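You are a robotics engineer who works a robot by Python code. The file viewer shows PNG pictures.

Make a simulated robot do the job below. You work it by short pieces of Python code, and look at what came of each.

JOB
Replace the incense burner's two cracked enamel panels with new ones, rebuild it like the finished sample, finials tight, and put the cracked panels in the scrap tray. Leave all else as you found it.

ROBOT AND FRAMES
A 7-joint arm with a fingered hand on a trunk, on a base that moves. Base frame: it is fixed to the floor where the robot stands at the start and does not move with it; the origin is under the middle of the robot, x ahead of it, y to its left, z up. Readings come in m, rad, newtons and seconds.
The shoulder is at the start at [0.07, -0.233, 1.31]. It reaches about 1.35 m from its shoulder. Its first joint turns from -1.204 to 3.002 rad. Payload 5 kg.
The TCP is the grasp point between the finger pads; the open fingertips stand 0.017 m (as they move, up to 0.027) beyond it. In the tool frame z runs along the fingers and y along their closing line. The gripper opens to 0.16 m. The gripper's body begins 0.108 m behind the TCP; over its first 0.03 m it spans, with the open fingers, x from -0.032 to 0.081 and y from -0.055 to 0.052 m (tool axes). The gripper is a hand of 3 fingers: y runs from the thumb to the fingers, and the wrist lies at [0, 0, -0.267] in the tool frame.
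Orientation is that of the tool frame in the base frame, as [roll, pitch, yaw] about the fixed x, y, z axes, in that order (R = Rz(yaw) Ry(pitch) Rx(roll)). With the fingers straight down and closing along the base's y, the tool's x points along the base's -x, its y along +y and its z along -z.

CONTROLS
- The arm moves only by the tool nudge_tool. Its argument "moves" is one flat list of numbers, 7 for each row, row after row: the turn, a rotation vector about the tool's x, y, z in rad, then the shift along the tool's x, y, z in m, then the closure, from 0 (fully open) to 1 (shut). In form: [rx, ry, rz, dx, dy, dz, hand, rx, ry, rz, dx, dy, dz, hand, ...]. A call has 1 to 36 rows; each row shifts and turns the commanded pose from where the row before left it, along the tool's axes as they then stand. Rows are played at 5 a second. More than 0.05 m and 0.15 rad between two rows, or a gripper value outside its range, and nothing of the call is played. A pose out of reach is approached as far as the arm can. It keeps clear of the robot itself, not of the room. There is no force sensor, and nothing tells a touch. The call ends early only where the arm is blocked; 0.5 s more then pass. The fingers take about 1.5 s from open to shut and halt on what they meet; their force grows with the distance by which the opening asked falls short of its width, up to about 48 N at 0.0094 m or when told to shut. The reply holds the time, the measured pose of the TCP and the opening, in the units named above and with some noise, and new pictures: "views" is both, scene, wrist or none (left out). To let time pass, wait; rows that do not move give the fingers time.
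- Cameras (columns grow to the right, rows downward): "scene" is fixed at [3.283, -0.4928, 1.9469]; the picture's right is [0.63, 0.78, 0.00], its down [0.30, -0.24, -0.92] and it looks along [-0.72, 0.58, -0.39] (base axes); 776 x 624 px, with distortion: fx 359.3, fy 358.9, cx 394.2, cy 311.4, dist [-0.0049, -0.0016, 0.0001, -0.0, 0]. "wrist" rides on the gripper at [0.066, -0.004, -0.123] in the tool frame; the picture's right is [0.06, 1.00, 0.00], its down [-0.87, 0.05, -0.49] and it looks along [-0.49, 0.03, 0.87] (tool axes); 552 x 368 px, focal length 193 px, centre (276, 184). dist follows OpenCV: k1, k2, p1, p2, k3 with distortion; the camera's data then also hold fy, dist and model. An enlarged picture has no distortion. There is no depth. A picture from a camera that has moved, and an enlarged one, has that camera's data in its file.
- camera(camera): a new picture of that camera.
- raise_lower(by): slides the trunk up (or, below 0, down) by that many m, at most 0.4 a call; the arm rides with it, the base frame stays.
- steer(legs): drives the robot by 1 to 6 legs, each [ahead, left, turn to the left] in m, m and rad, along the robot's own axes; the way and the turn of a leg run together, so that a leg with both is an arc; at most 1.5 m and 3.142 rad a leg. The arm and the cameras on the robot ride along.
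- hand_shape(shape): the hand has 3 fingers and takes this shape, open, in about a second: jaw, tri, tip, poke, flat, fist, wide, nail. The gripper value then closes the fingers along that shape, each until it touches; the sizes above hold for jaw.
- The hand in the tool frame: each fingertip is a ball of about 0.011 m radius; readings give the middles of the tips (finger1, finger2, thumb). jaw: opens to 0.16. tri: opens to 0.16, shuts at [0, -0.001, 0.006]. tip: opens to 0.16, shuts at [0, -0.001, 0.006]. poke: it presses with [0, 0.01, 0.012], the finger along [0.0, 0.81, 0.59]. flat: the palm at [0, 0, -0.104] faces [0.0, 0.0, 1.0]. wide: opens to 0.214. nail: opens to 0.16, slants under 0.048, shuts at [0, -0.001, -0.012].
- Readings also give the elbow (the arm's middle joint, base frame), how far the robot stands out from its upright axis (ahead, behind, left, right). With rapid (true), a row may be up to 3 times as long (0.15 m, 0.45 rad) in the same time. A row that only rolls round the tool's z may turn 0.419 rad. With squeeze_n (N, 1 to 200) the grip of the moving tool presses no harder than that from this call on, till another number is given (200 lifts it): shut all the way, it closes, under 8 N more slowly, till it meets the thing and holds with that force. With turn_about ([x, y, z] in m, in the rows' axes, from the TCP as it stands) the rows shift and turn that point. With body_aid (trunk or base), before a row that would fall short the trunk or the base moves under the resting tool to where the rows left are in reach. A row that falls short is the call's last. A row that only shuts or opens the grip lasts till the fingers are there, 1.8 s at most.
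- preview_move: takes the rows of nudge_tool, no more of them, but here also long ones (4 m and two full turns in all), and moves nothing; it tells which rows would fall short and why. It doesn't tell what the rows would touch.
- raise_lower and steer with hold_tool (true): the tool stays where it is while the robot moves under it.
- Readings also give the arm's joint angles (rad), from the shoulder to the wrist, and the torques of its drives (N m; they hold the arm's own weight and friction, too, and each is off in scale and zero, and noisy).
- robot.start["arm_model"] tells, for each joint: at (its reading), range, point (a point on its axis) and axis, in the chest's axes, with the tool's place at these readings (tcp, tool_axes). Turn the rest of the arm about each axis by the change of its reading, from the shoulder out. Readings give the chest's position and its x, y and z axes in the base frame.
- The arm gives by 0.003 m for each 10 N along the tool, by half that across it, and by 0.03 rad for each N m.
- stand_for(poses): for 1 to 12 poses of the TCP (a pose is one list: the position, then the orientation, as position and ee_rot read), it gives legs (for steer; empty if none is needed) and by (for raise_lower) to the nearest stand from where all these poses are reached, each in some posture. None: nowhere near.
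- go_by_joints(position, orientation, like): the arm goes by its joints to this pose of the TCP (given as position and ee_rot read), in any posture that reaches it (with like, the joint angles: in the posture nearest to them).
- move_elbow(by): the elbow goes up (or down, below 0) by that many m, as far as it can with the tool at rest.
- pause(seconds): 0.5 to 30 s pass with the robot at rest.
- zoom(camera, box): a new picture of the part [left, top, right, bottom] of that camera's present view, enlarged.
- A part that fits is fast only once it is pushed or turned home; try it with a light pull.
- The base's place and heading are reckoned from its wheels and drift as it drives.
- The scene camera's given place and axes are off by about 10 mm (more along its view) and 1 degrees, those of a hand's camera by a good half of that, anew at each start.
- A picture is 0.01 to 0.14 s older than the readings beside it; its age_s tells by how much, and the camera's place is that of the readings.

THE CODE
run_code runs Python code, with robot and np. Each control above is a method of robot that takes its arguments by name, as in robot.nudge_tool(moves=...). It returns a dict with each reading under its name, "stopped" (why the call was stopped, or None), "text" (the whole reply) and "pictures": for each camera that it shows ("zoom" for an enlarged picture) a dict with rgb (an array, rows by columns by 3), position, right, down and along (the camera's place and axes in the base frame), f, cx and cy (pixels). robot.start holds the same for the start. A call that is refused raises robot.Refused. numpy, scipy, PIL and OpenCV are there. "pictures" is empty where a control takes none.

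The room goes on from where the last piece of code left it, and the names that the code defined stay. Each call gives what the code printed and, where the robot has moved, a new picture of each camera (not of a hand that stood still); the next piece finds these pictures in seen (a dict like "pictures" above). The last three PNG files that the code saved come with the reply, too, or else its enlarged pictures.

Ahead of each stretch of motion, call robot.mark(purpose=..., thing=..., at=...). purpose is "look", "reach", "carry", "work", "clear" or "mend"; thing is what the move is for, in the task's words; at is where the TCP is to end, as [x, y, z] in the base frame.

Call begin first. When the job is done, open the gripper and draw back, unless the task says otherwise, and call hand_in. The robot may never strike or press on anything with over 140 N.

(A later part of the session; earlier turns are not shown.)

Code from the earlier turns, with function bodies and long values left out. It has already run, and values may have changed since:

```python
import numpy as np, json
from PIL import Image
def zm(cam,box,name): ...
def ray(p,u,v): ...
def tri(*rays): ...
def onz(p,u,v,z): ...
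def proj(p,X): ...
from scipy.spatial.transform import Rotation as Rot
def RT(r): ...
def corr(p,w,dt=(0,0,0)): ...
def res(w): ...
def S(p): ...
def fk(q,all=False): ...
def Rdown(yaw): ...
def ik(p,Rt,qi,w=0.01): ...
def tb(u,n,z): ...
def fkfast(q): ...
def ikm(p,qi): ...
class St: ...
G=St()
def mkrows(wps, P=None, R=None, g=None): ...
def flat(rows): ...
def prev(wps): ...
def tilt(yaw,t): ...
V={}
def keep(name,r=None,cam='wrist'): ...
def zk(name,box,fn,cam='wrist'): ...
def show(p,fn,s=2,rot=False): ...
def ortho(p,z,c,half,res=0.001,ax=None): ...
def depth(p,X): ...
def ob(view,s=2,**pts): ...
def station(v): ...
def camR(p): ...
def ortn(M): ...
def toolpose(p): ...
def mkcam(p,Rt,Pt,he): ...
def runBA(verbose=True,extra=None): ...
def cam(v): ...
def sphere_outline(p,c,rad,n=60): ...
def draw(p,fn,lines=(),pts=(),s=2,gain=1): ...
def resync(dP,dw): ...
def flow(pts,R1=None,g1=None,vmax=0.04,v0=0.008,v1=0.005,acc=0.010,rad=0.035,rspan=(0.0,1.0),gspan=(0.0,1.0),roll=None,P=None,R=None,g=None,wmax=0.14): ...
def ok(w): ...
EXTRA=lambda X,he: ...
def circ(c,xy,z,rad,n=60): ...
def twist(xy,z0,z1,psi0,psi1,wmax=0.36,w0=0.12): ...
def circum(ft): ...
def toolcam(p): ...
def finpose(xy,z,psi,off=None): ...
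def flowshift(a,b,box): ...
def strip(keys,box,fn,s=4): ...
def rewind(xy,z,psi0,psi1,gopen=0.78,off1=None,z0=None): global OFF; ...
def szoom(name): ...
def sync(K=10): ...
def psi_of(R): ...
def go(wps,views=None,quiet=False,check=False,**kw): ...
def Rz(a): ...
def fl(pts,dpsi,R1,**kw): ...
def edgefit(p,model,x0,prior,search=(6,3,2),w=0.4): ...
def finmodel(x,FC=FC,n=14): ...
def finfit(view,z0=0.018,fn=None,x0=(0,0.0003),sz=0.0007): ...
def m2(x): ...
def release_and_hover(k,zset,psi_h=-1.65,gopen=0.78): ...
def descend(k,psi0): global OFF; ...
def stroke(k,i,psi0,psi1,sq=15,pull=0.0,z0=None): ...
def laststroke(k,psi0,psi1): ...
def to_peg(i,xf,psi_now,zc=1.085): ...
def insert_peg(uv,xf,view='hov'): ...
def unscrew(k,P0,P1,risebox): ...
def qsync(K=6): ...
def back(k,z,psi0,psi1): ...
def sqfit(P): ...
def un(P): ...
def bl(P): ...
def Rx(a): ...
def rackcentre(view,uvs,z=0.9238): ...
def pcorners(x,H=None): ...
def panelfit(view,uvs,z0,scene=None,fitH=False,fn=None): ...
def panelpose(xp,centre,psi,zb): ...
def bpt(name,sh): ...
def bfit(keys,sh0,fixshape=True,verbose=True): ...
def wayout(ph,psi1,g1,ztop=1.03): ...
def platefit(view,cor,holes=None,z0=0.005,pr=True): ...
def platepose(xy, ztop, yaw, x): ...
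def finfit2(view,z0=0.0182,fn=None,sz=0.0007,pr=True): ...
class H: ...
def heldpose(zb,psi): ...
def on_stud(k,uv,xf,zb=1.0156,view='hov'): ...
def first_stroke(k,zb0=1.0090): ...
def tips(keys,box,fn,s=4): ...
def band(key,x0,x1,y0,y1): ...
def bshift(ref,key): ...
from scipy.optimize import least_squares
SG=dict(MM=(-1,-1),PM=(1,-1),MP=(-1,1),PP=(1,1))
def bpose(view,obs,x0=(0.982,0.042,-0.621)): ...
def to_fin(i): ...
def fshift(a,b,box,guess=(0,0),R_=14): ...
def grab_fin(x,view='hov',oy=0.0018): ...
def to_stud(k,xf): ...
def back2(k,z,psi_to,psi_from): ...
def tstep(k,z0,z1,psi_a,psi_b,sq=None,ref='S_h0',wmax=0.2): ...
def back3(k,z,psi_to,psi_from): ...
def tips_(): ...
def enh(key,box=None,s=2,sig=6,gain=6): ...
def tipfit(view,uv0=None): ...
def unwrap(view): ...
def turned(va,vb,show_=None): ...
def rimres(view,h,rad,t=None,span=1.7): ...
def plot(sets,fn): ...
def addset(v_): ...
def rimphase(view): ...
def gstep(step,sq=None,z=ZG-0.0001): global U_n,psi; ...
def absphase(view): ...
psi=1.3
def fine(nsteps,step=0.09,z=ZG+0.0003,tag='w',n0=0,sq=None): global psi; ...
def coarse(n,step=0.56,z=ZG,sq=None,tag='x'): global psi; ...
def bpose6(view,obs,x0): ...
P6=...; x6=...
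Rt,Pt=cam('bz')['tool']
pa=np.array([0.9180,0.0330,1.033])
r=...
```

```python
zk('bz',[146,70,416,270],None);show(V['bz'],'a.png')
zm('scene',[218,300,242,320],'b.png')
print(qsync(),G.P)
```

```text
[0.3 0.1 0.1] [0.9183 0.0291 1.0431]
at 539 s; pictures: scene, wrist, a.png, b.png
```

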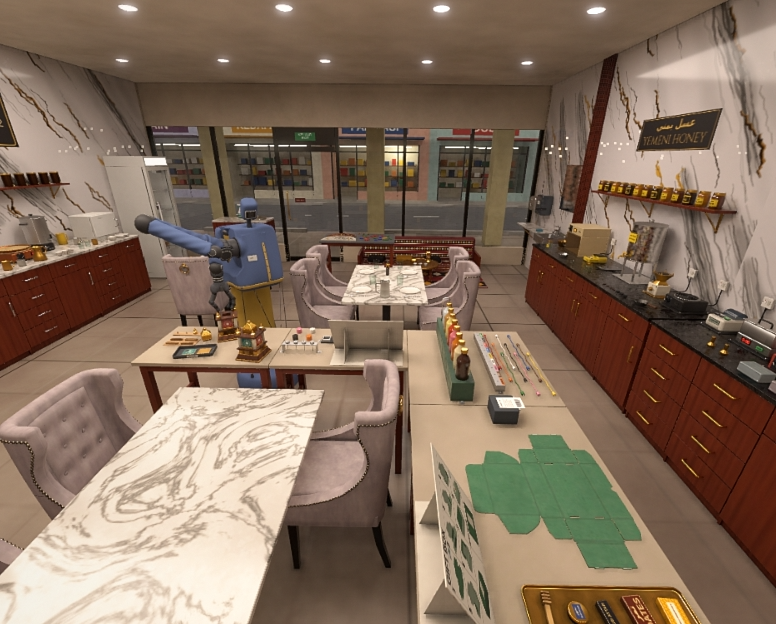

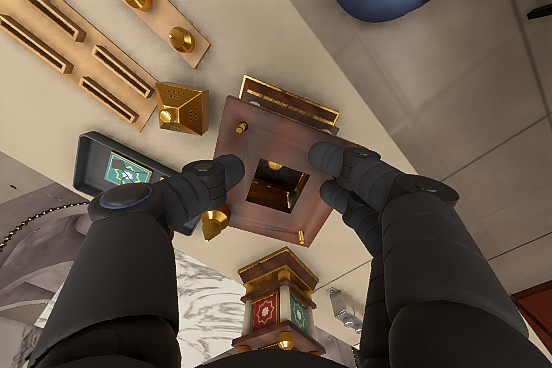

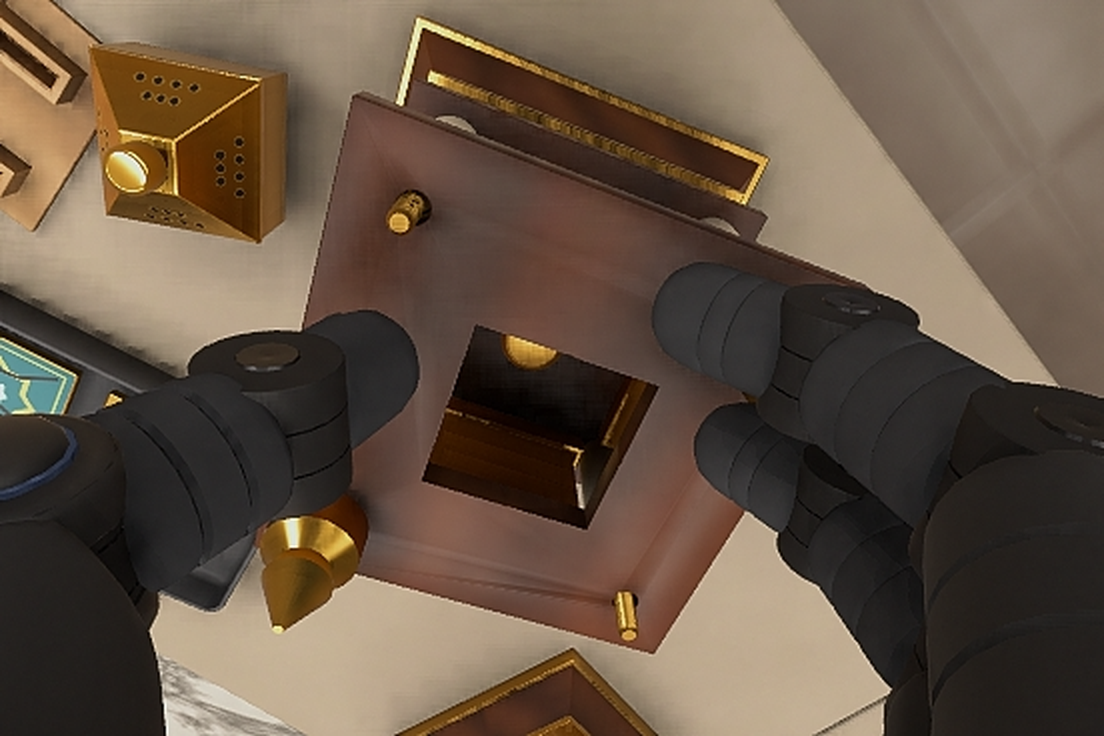

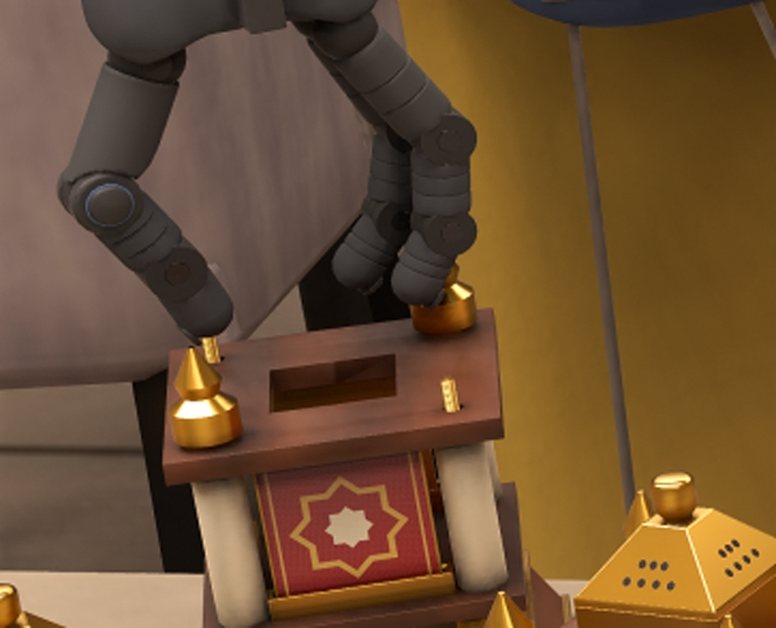

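```python
x6,P6=bpose6('bz',[('PM',.046,1.0196,(398,222)),('MP',.046,1.0196,(628,634)),('PP',.046,1.0481,(277.5,629)),('PM',.064,1.0055,(353,97)),('MP',.064,1.0055,(653,653))],[0.96,0.02,0,0,0,-1.8])
Rt,Pt=cam('bz')['tool']
for z_ in (0.1555,0.1555+0.0278,0.1555+0.0426): print('MM',P6(x6,(-.046,-.046,z_)).round(4),'in tool',(Rt.T@(P6(x6,(-.046,-.046,z_))-Pt)*1000).round(1))
r=robot.pause(seconds=0.5);print(r['fingertips'],r['position'],r['joint torques'])
```

```text
burner6 [ 0.9559  0.0306 -0.001  -0.0055 -0.0188 -1.8403] rms 0.72
MM [0.9209 0.088  1.0036] in tool [-2.2 59.1 39.6]
MM [0.9203 0.0882 1.0314] in tool [-1.8 59.1 11.8]
MM [0.9201 0.0883 1.0462] in tool [-1.6 59.2 -3. ]
[[0.0149, 0.0331, 0.0062], [-0.0147, 0.0337, 0.0063], [-0.0005, -0.035, 0.0051]] [0.9193, 0.0299, 1.0421] [26.15, 28.69, 13.78, -3.68, -0.2, -0.21, 0.05]
at 540 s; pictures: scene, wrist
```

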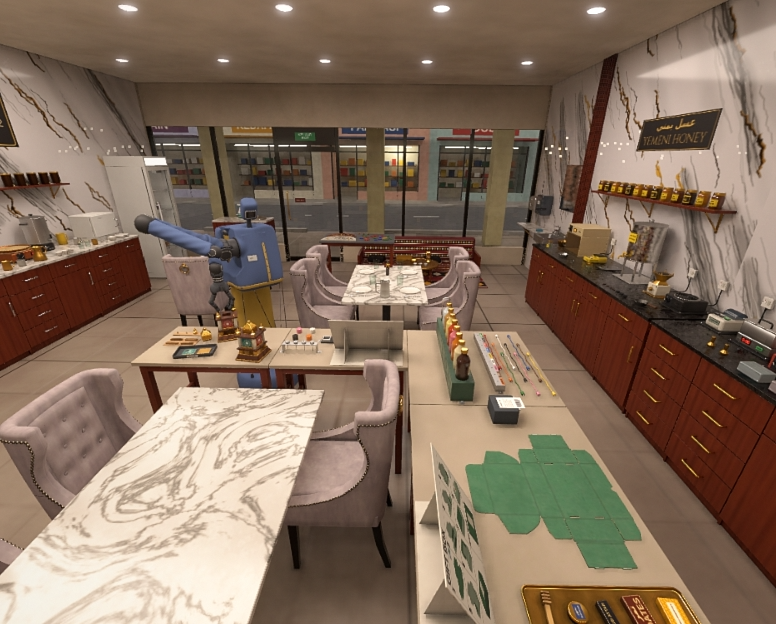

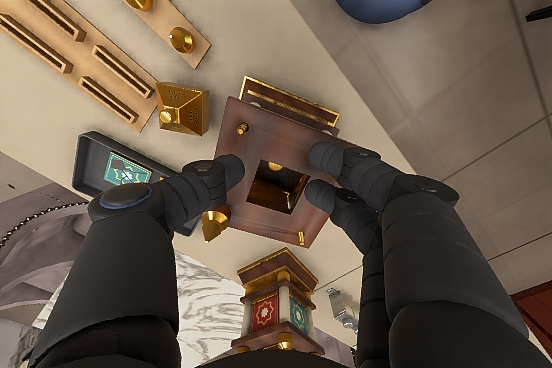

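```python
CBn=np.array([0.9559,0.0306]);yw=-1.8403;psg=yw+np.pi/2
robot.mark(purpose='mend',thing='incense burner',at=[*CBn,1.006])
hov=np.array([*CBn,1.078])
w=flow([[G.P[0],G.P[1]-0.003,1.082],hov+[0,0,0.002]],R1=Rdown(psg),g1=0.04,vmax=0.012,v0=0.005,v1=0.004,acc=0.004,rad=0.012,rspan=(0.42,1.0),gspan=(0.42,0.9))+[dict(n=2)]
for a in w: print(a['p'].round(3) if 'p' in a else None,a.get('g'))
r=go(w,check=True,views='wrist');keep('bw',r)
zk('bz',[146,50,416,230],None);show(V['bz'],'a.png');show(V['bw'],'b.png')
```

```text
[0.918 0.029 1.049] 0.72
[0.918 0.028 1.058] 0.72
[0.918 0.027 1.069] 0.72
[0.922 0.027 1.079] 0.5882462908118837
[0.932 0.028 1.081] 0.3764704389500055
[0.942 0.029 1.081] 0.16632571151095998
[0.951 0.03  1.08 ] 0.040000000000000036
[0.956 0.031 1.08 ] 0.040000000000000036
None None
t 542.4 pos [0.9556 0.0306 1.0784] err mm [-0.3  0.  -1.6] rot err [-0.002 -0.002  0.004] w 0.1517 q [-0.51, 2.196, 0.461, 2.171, -1.143, 0.351, 1.299]
at 542 s; pictures: scene, wrist, a.png, b.png
```

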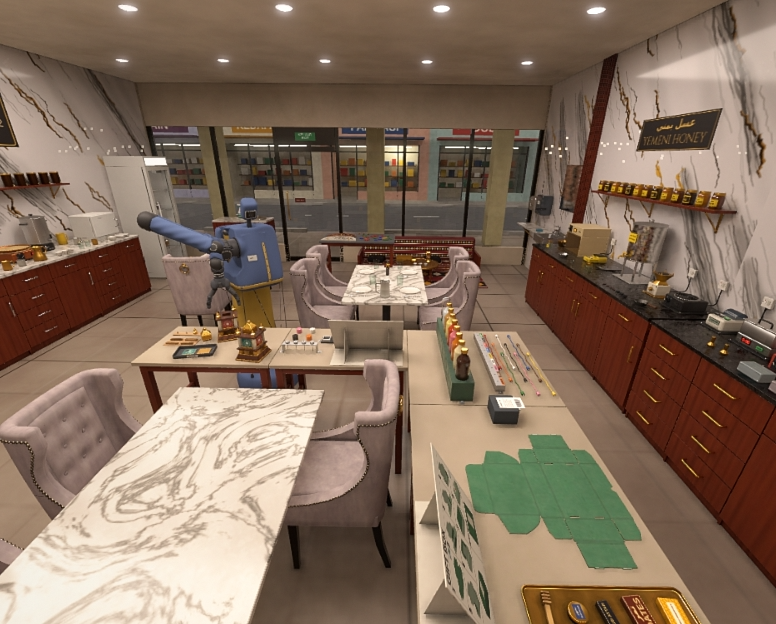

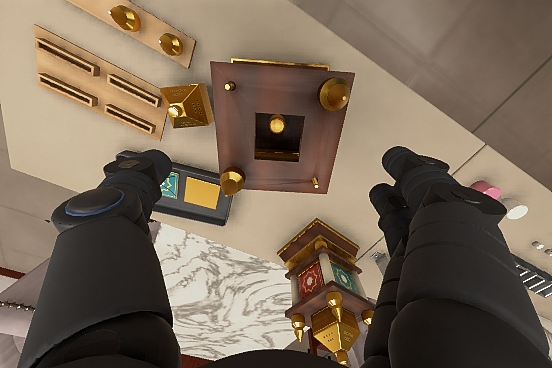

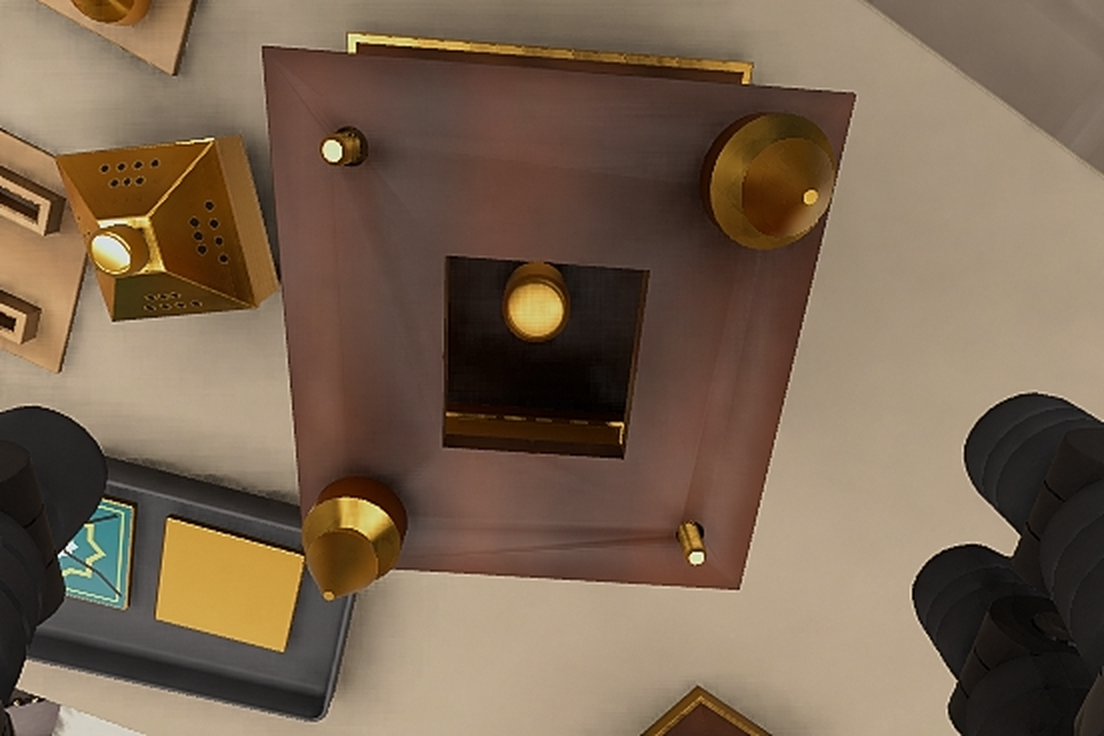

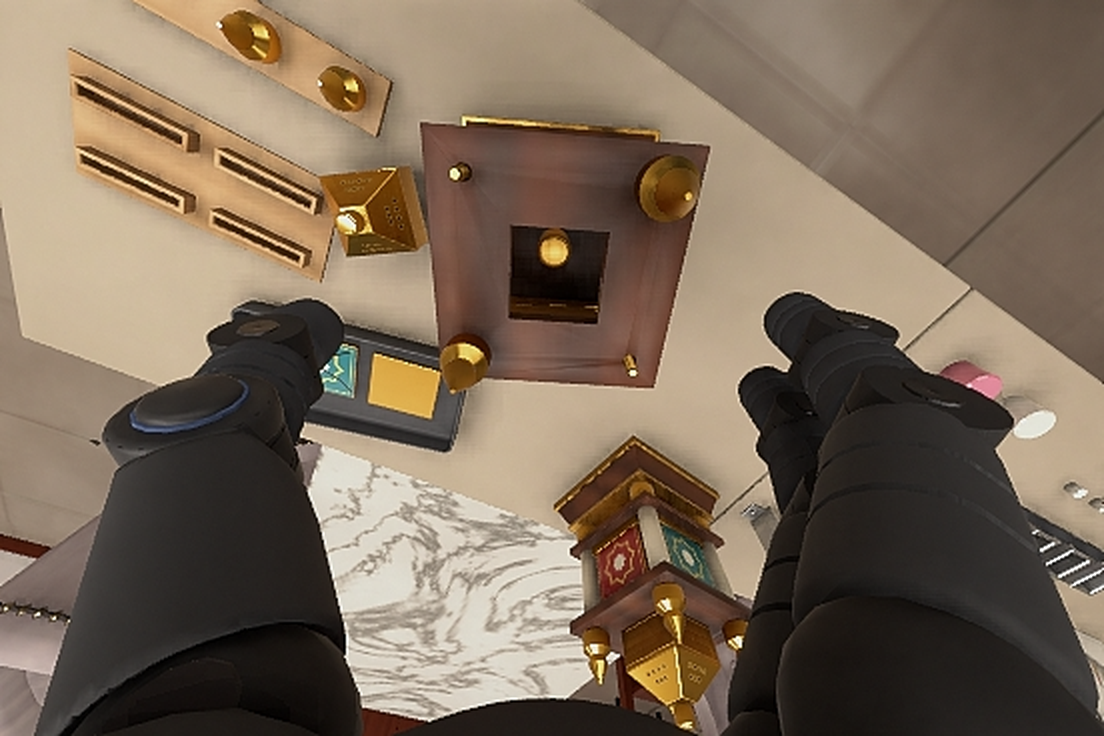

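```python
bx,F=bpose('bz',[('PM',.046,1.0196,(332,149.5)),('MP',.046,1.0196,(696.5,558)),('PP',.046,1.0481,(329,595.5)),('MM',.046,1.0481,(810.5,197.5)),('PM',.064,1.0055,(262,45)),('MM',.064,1.0055,(856,94)),('MP',.064,1.0055,(740,589))],x0=(0.956,0.03,-1.84))
c=cam('bz')
for z_ in (0.875,0.88,0.885):
    L=np.array([onz(c,u/2,v/2,z_) for u,v in [(56,156),(214,139),(256,307),(113,321)]]);print(z_,L.mean(0).round(4),[round(np.linalg.norm(L[i]-L[(i+1)%4]),4) for i in range(4)],[round(np.arctan2(*(L[(i+1)%4]-L[i])[1::-1]),3) for i in range(4)])
print('knob',onz(c,112/2,251/2,0.928))
b0=onz(c,347/2,33/2,0.856);b1=onz(c,753/2,63/2,0.856);hw=np.linalg.norm(b1-b0)/2;print('base half width',hw)
L=np.array([onz(c,u/2,v/2,0.88) for u,v in [(56,156),(214,139),(256,307),(113,321)]])[:,:2]
C0=bx[:2];C1=np.array([0.9823,0.0420]);y0=bx[2];y1=-0.621+0.06
def clear(C,yaw):
    Rm=Rz(yaw)[:2,:2];pts=np.vstack([L[i]+(L[(i+1)%4]-L[i])*t for i in range(4) for t in np.linspace(0,1,10)]);q=np.abs((pts-C)@Rm)-hw
    return np.hypot(q[:,0].clip(0),q[:,1].clip(0)).min()
print([round(clear(C0+(C1-C0)*min(1,s_/0.7),y0+(y1-y0)*s_),3) for s_ in np.linspace(0,1,11)])
```

```text
burner [ 0.9517  0.0338 -1.8412 -0.0006] rms 0.71
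0.875 [ 0.9103 -0.1085  0.875 ] [np.float64(0.0606), np.float64(0.0611), np.float64(0.0603), np.float64(0.0612)] [np.float64(1.462), np.float64(-0.122), np.float64(-1.678), np.float64(3.024)]
0.88 [ 0.9101 -0.1061  0.88  ] [np.float64(0.0597), np.float64(0.0602), np.float64(0.0594), np.float64(0.0603)] [np.float64(1.462), np.float64(-0.122), np.float64(-1.678), np.float64(3.024)]
0.885 [ 0.9098 -0.1038  0.885 ] [np.float64(0.0587), np.float64(0.0592), np.float64(0.0585), np.float64(0.0593)] [np.float64(1.462), np.float64(-0.122), np.float64(-1.678), np.float64(3.024)]
knob [ 0.9091 -0.1015  0.928 ]
base half width 0.07558940438399228
[np.float64(0.037), np.float64(0.04), np.float64(0.035), np.float64(0.028), np.float64(0.023), np.float64(0.02), np.float64(0.019), np.float64(0.028), np.float64(0.037), np.float64(0.044), np.float64(0.049)]
at 542 s; pictures: none, as the robot has not moved
```

```python
qsync();psg=bx[2]+np.pi/2;Rg=Rdown(psg);pg=np.array([*C0,1.0055])+Rg@np.array([0,0.001,0])
r=go(flow([pg+[0,0,0.05],pg],R1=Rg,g1=0.08,vmax=0.02,v0=0.005,v1=0.003,acc=0.004,rad=0.012,gspan=(0.3,0.8),rspan=(0,0.3)),check=True,quiet=True)
r=go([dict(g=1.0,n=1),dict(n=3)],squeeze_n=14);print(r['fingertips'])
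zk('Rk1',[126,50,426,250],None);show(V['Rk1'],'a.png');szoom('S_n0');Image.fromarray(V['S_n0']['rgb']).save('b.png')
```

```text
t 546.4 pos [0.9517 0.0368 1.0053] err mm [-0.2  2.  -0.2] rot err [ 0.002 -0.003 -0.   ] w 0.1184 q [-0.628, 2.187, 0.438, 2.189, -1.056, 0.232, 1.325]
[[0.0155, 0.07, 0.0063], [-0.0154, 0.0686, 0.006], [-0.0002, -0.0761, 0.0044]]
at 546 s; pictures: scene, wrist, a.png, b.png
```

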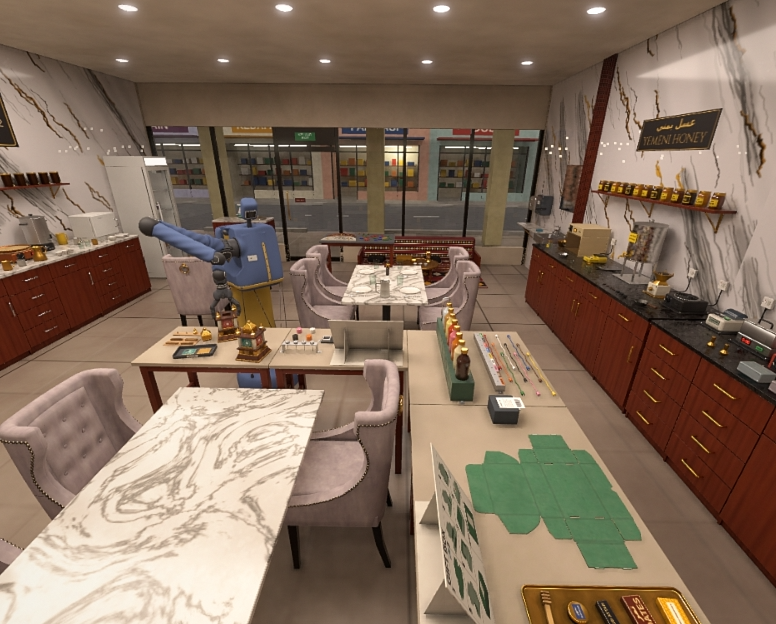

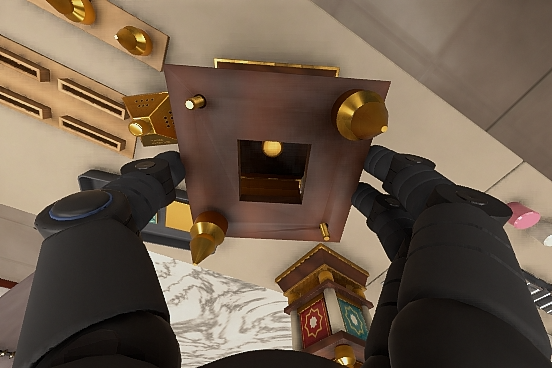

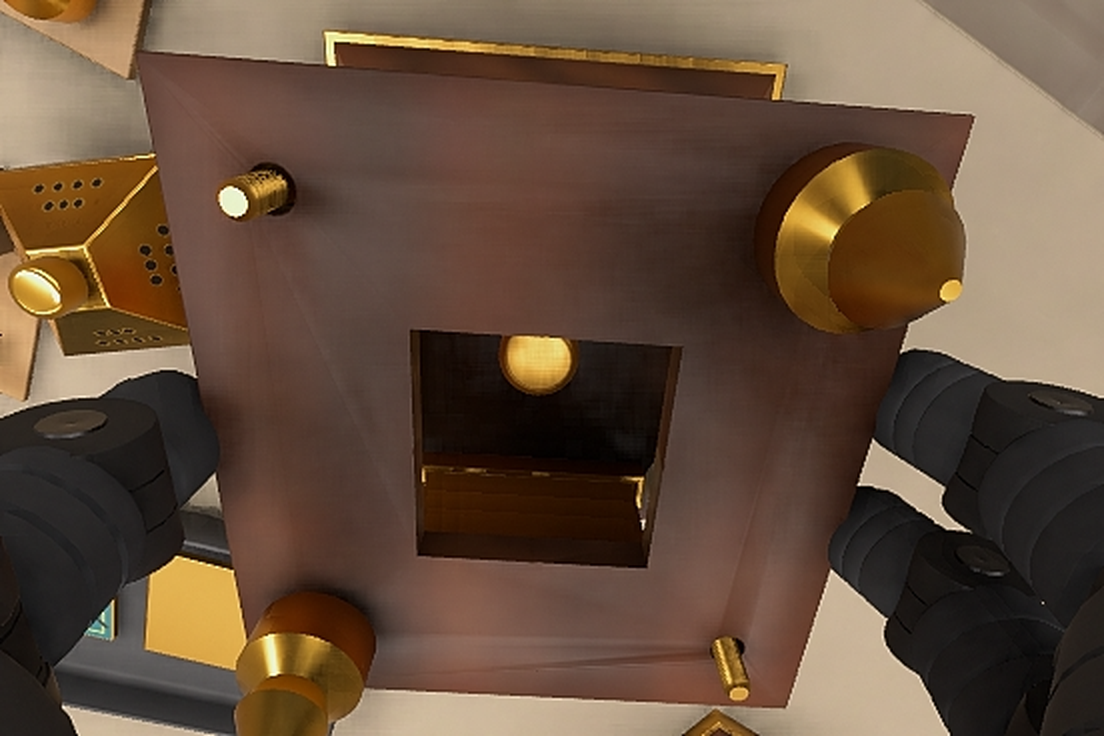

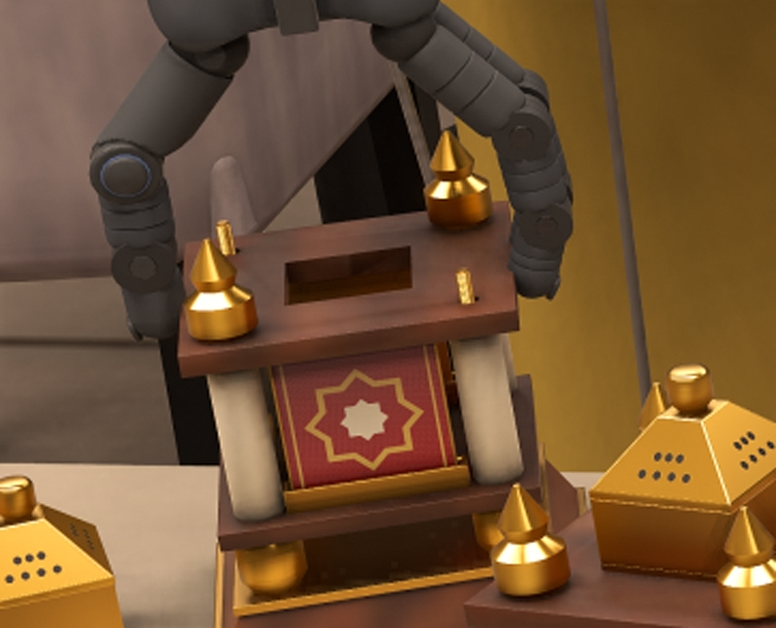

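```python
qsync();print([round(float(clear(C0+(C1-C0)*min(1,s_/0.9),y0+(y1-y0)*s_)),3) for s_ in np.linspace(0,1,11)])
P0_,R0_=G.P.copy(),G.R.copy();offc=P0_-np.array([*C0,P0_[2]]);w=[]
N_=18
for i in range(1,N_+1):
    t=i/N_;s_=0.35*t+0.65*(0.5-0.5*np.cos(np.pi*t));a=(y1-y0)*s_;C=C0+(C1-C0)*min(1,s_/0.9)
    w.append(dict(p=np.array([*C,P0_[2]])+Rz(a)@offc+[0,0,0.0004],R=Rz(a)@R0_,n=1))
robot.mark(purpose='mend',thing='incense burner',at=list(w[-1]['p']))
r=go(w[:6],check=True);print(r['fingertips'],r['joint torques'])
zk('Rk2',[126,50,426,250],None)
d=[fshift('Rk1','Rk2',b,(0,0),12) for b in ([100,80,155,120],[345,310,385,355],[150,14,200,40],[360,20,405,55])];print(d)
if max(np.hypot(*q[:2]) for q in d)<8:
    r=go(w[6:]+[dict(n=1)],check=True);print(r['fingertips'],r['joint torques'])
    zk('Rk2',[126,50,426,250],None)
show(V['Rk2'],'a.png');szoom('S_n1');Image.fromarray(V['S_n1']['rgb']).save('b.png')
```

```text
[0.037, 0.04, 0.034, 0.027, 0.022, 0.018, 0.017, 0.021, 0.033, 0.044, 0.049]
t 548.1 pos [0.96   0.0379 1.0061] err mm [-0.8 -0.   0.2] rot err [ 0.012 -0.002 -0.02 ] w 0.1144 q [-0.628, 2.211, 0.419, 2.169, -1.025, 0.248, 0.986]
[[0.015, 0.0688, 0.0054], [-0.0147, 0.0672, 0.0064], [-0.0004, -0.0735, 0.0035]] [29.91, 26.62, 14.49, -2.55, 0.29, -0.23, -0.36]
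Traceback (most recent call last):
  File "code162", line 11, in <module>
    d=[fshift('Rk1','Rk2',b,(0,0),12) for b in ([100,80,155,120],[345,310,385,355],[150,14,200,40],[360,20,405,55])];print(d)
       ~~~~~~^^^^^^^^^^^^^^^^^^^^^^^^
  File "code130", line 13, in fshift
    return np.round([i-R_+gx+q(*m[j,i-1:i+2]),j-R_+gy+q(*m[j-1:j+2,i]),m.max()],2)
                                                      ~^^^^^^^^^^^^^^^
TypeError: fshift.<locals>.<lambda>() missing 1 required positional argument: 'c'
at 548 s; pictures: scene, wrist, 1002_zoom.png
```

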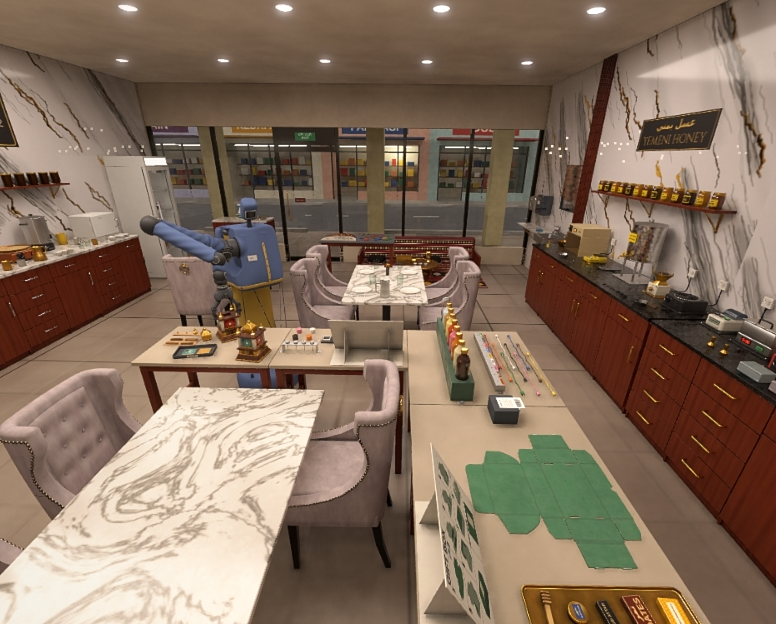

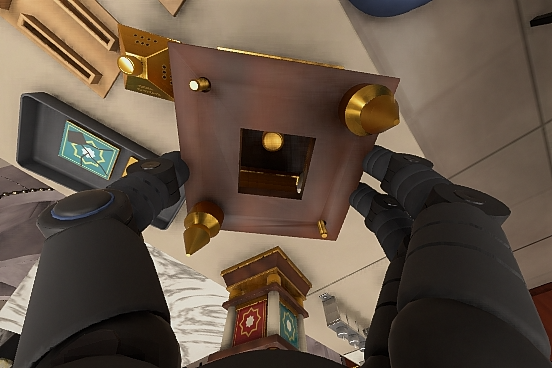

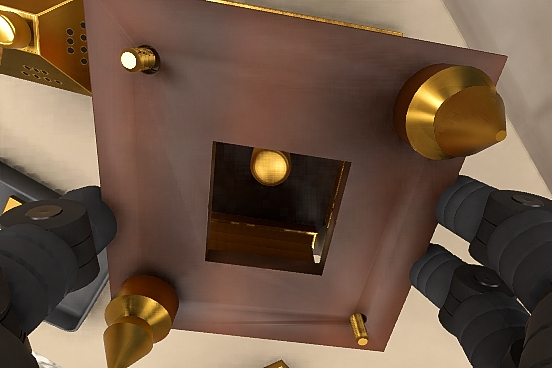

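```python
show(V['Rk2'],'a.png');szoom('S_n1');Image.fromarray(V['S_n1']['rgb']).save('b.png')
x6,P6=bpose6('Rk1',[('PM',.046,1.0196,(233,202)),('MP',.046,1.0196,(739,693)),('MM',.046,1.0481,(951,291)),('PM',.064,1.0055,(137,51)),('MM',.064,1.0055,(975,115)),('MP',.064,1.0055,(786,707))],[0.96,0.02,0,0,0,-1.8])
x6,P6=bpose6('Rk2',[('PM',.046,1.0196,(257,120)),('MP',.046,1.0196,(724,683)),('MM',.046,1.0481,(1002,272)),('MM',.064,1.0055,(1014,111)),('MP',.064,1.0055,(769,702))],[0.96,0.02,0,0,0,-1.6])
Rt,Pt=cam('Rk2')['tool'];print(Pt,np.arctan2(-Rt[1,0],-Rt[0,0])-np.pi/2,(Rt.T@(P6(x6,(0,0,0.1555))-Pt)*1000).round(1))
```

```text
burner6 [ 0.9519  0.0361 -0.0007  0.0119 -0.0043 -1.8393] rms 0.74
burner6 [ 0.9539  0.0364 -0.0003  0.0087 -0.0011 -1.5901] rms 0.76
[0.9603 0.0375 1.0062] -1.5031147152847029 [ 6.7 -2.   0.9]
at 552 s; pictures: a.png, b.png
```

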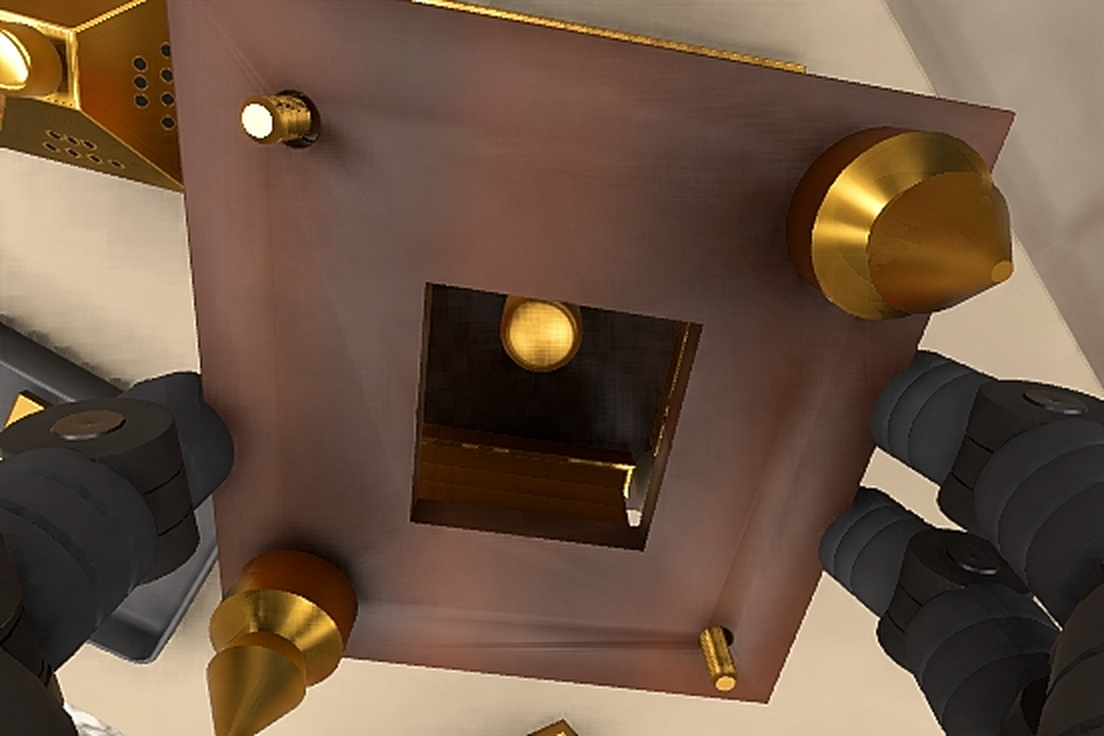

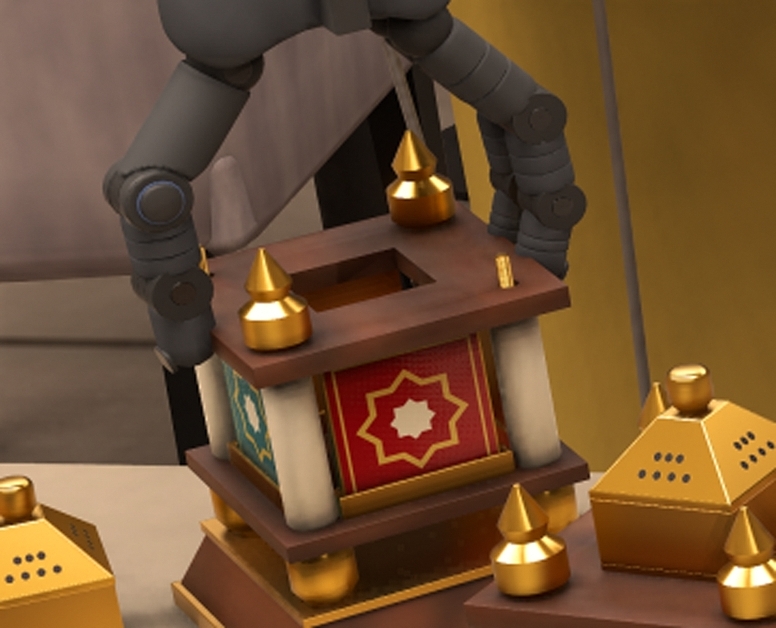

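```python
r=go([dict(n=3)],squeeze_n=28);print(r['fingertips'],r['joint torques'])
zk('Rk3',[126,40,426,240],None);show(V['Rk3'],'a.png')
```

```text
t 555.5 pos [0.9607 0.0366 1.0068] err mm [-0.1 -1.3  0.9] rot err [ 0.013 -0.     0.005] w 0.1102 q [-0.627, 2.211, 0.419, 2.169, -1.023, 0.25, 0.963]
[[0.0145, 0.0669, 0.0055], [-0.0147, 0.0672, 0.0064], [0.0004, -0.0716, 0.0033]] [29.96, 24.66, 13.67, -3.05, 0.39, -0.15, 0.11]
at 556 s; pictures: scene, wrist, a.png
```

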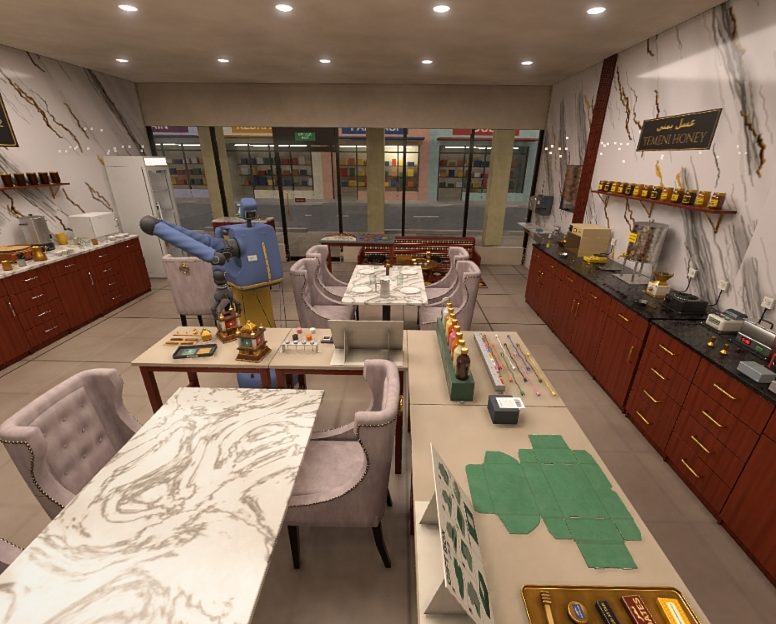

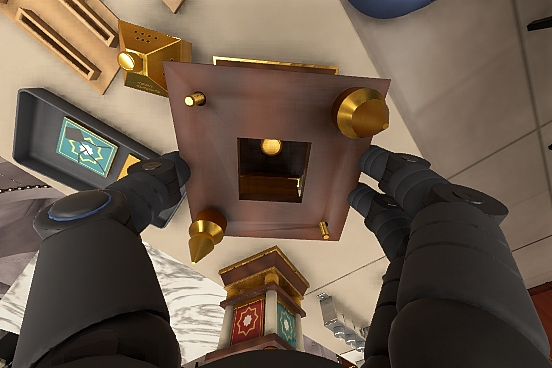

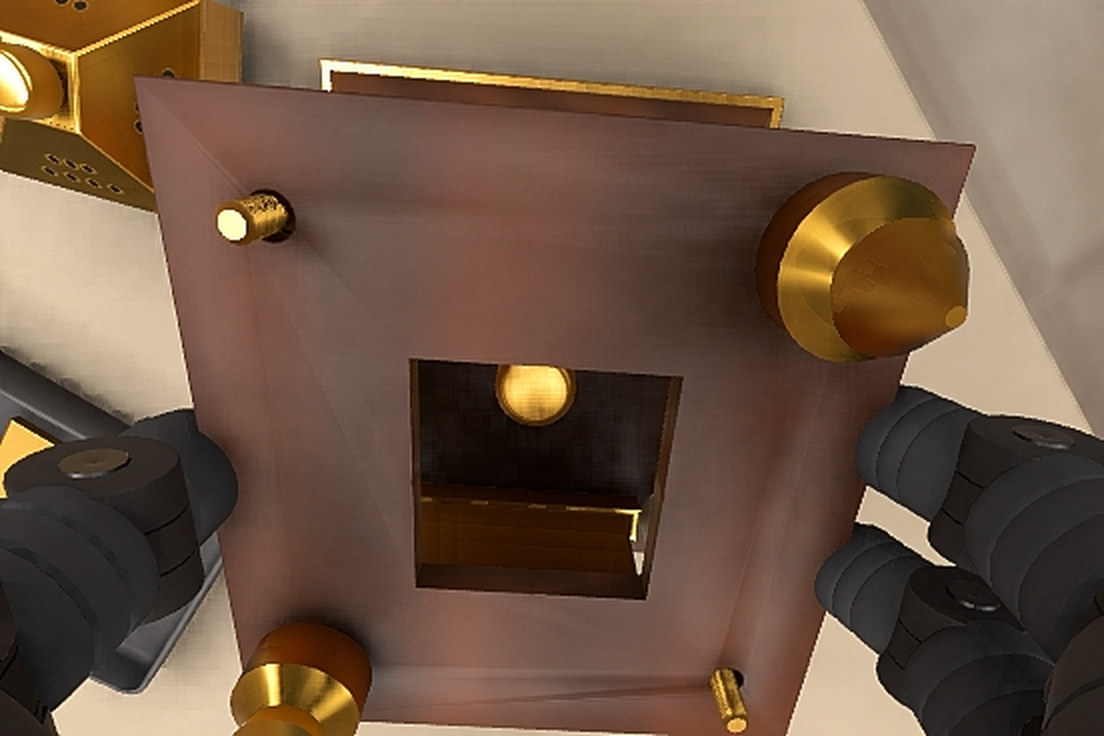

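```python
print(qsync())
P0_,R0_=G.P.copy(),G.R.copy();pe,Re_=w[-1]['p'],w[-1]['R'];ang=Rot.from_matrix(Re_@R0_.T).as_rotvec()[2];w2=[]
for i in range(1,15):
    t=i/14;s_=0.35*t+0.65*(0.5-0.5*np.cos(np.pi*t));w2.append(dict(p=P0_+(pe-P0_)*min(1,s_/0.9),R=Rz(ang*s_)@R0_,n=1))
r=go(w2+[dict(n=4)],check=True,squeeze_n=24);print(r['fingertips'],r['joint torques'])
zk('Rk4',[126,40,426,240],None);show(V['Rk4'],'a.png');szoom('S_n2');Image.fromarray(V['S_n2']['rgb']).save('b.png')
```

```text
[ 0.1 -0.2  0. ]
t 564.4 pos [0.9804 0.0433 1.0054] err mm [-0.4  0.6 -0.5] rot err [ 0.009  0.006 -0.014] w 0.1128 q [-0.635, 2.286, 0.379, 2.129, -0.953, 0.283, 0.066]
[[0.0152, 0.0716, 0.0053], [-0.0147, 0.0672, 0.0064], [-0.0004, -0.0696, 0.0044]] [32.61, 24.5, 15.82, -4.03, 1.02, -1.09, -0.16]
at 566 s; pictures: scene, wrist, a.png, b.png
```

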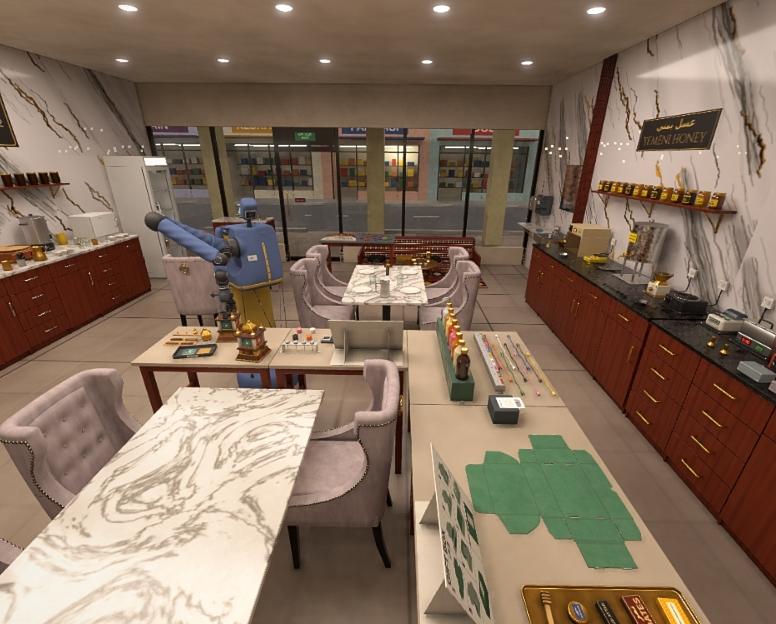

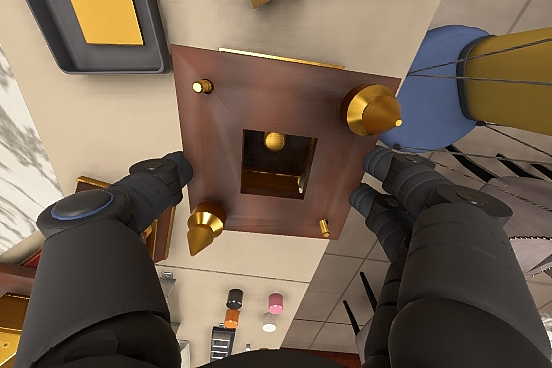

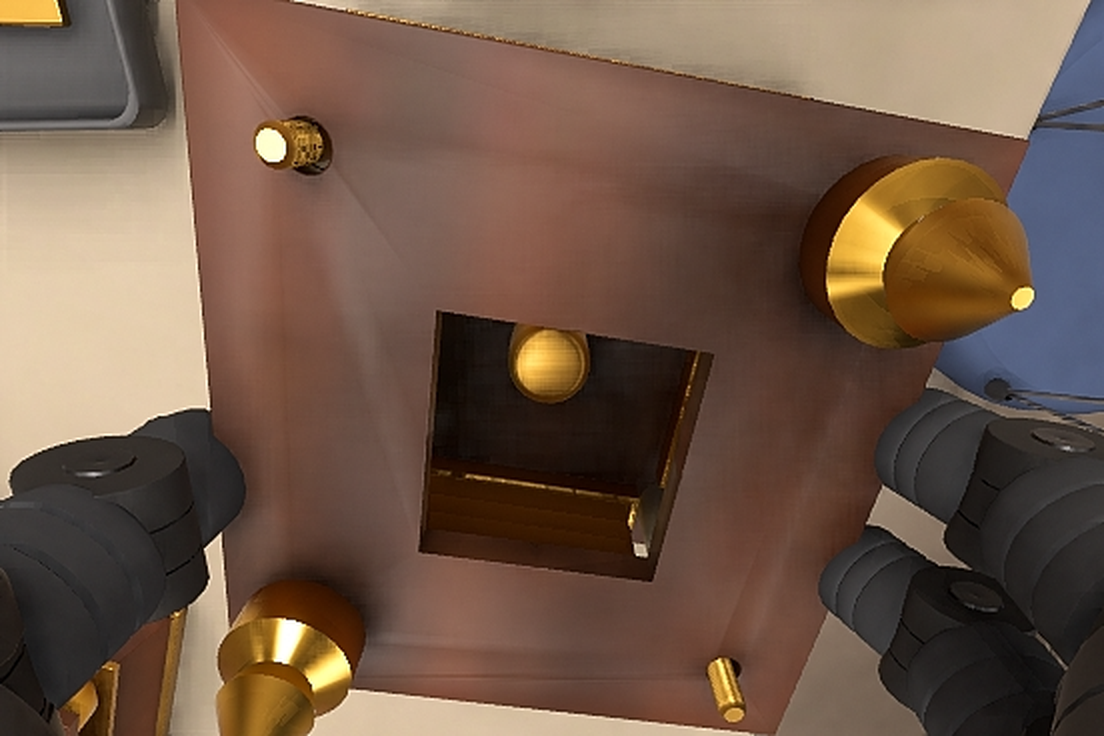

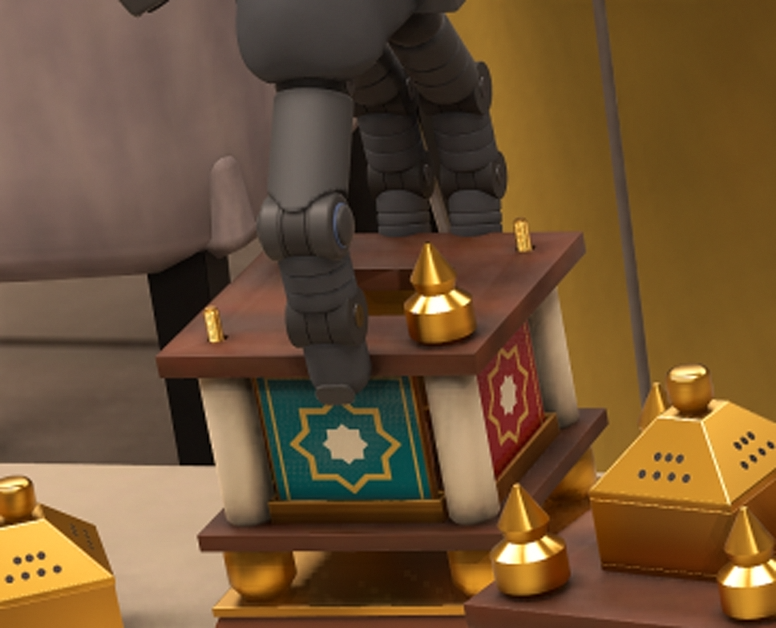

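```python
r=go([dict(n=4)],quiet=True)
robot.mark(purpose='clear',thing='incense burner',at=[0.98,0.043,1.08])
r=go([dict(g=0.07,n=1),dict(n=1)]);print(qsync(),r['fingertips'])
zk('Rk5',[126,40,426,260],None);show(V['Rk5'],'a.png');szoom('S_n3');Image.fromarray(V['S_n3']['rgb']).save('b.png')
```

```text
t 571.2 pos [0.9803 0.0432 1.0052] err mm [-0.5  0.5 -0.7] rot err [ 0.     0.002 -0.001] w 0.1464 q [-0.634, 2.288, 0.377, 2.133, -0.951, 0.274, 0.059]
[ 0.2 -0.3  0.1] [[0.0151, 0.0859, 0.0058], [-0.0152, 0.085, 0.0059], [0.0001, -0.0867, 0.0056]]
at 571 s; pictures: scene, wrist, a.png, b.png
```

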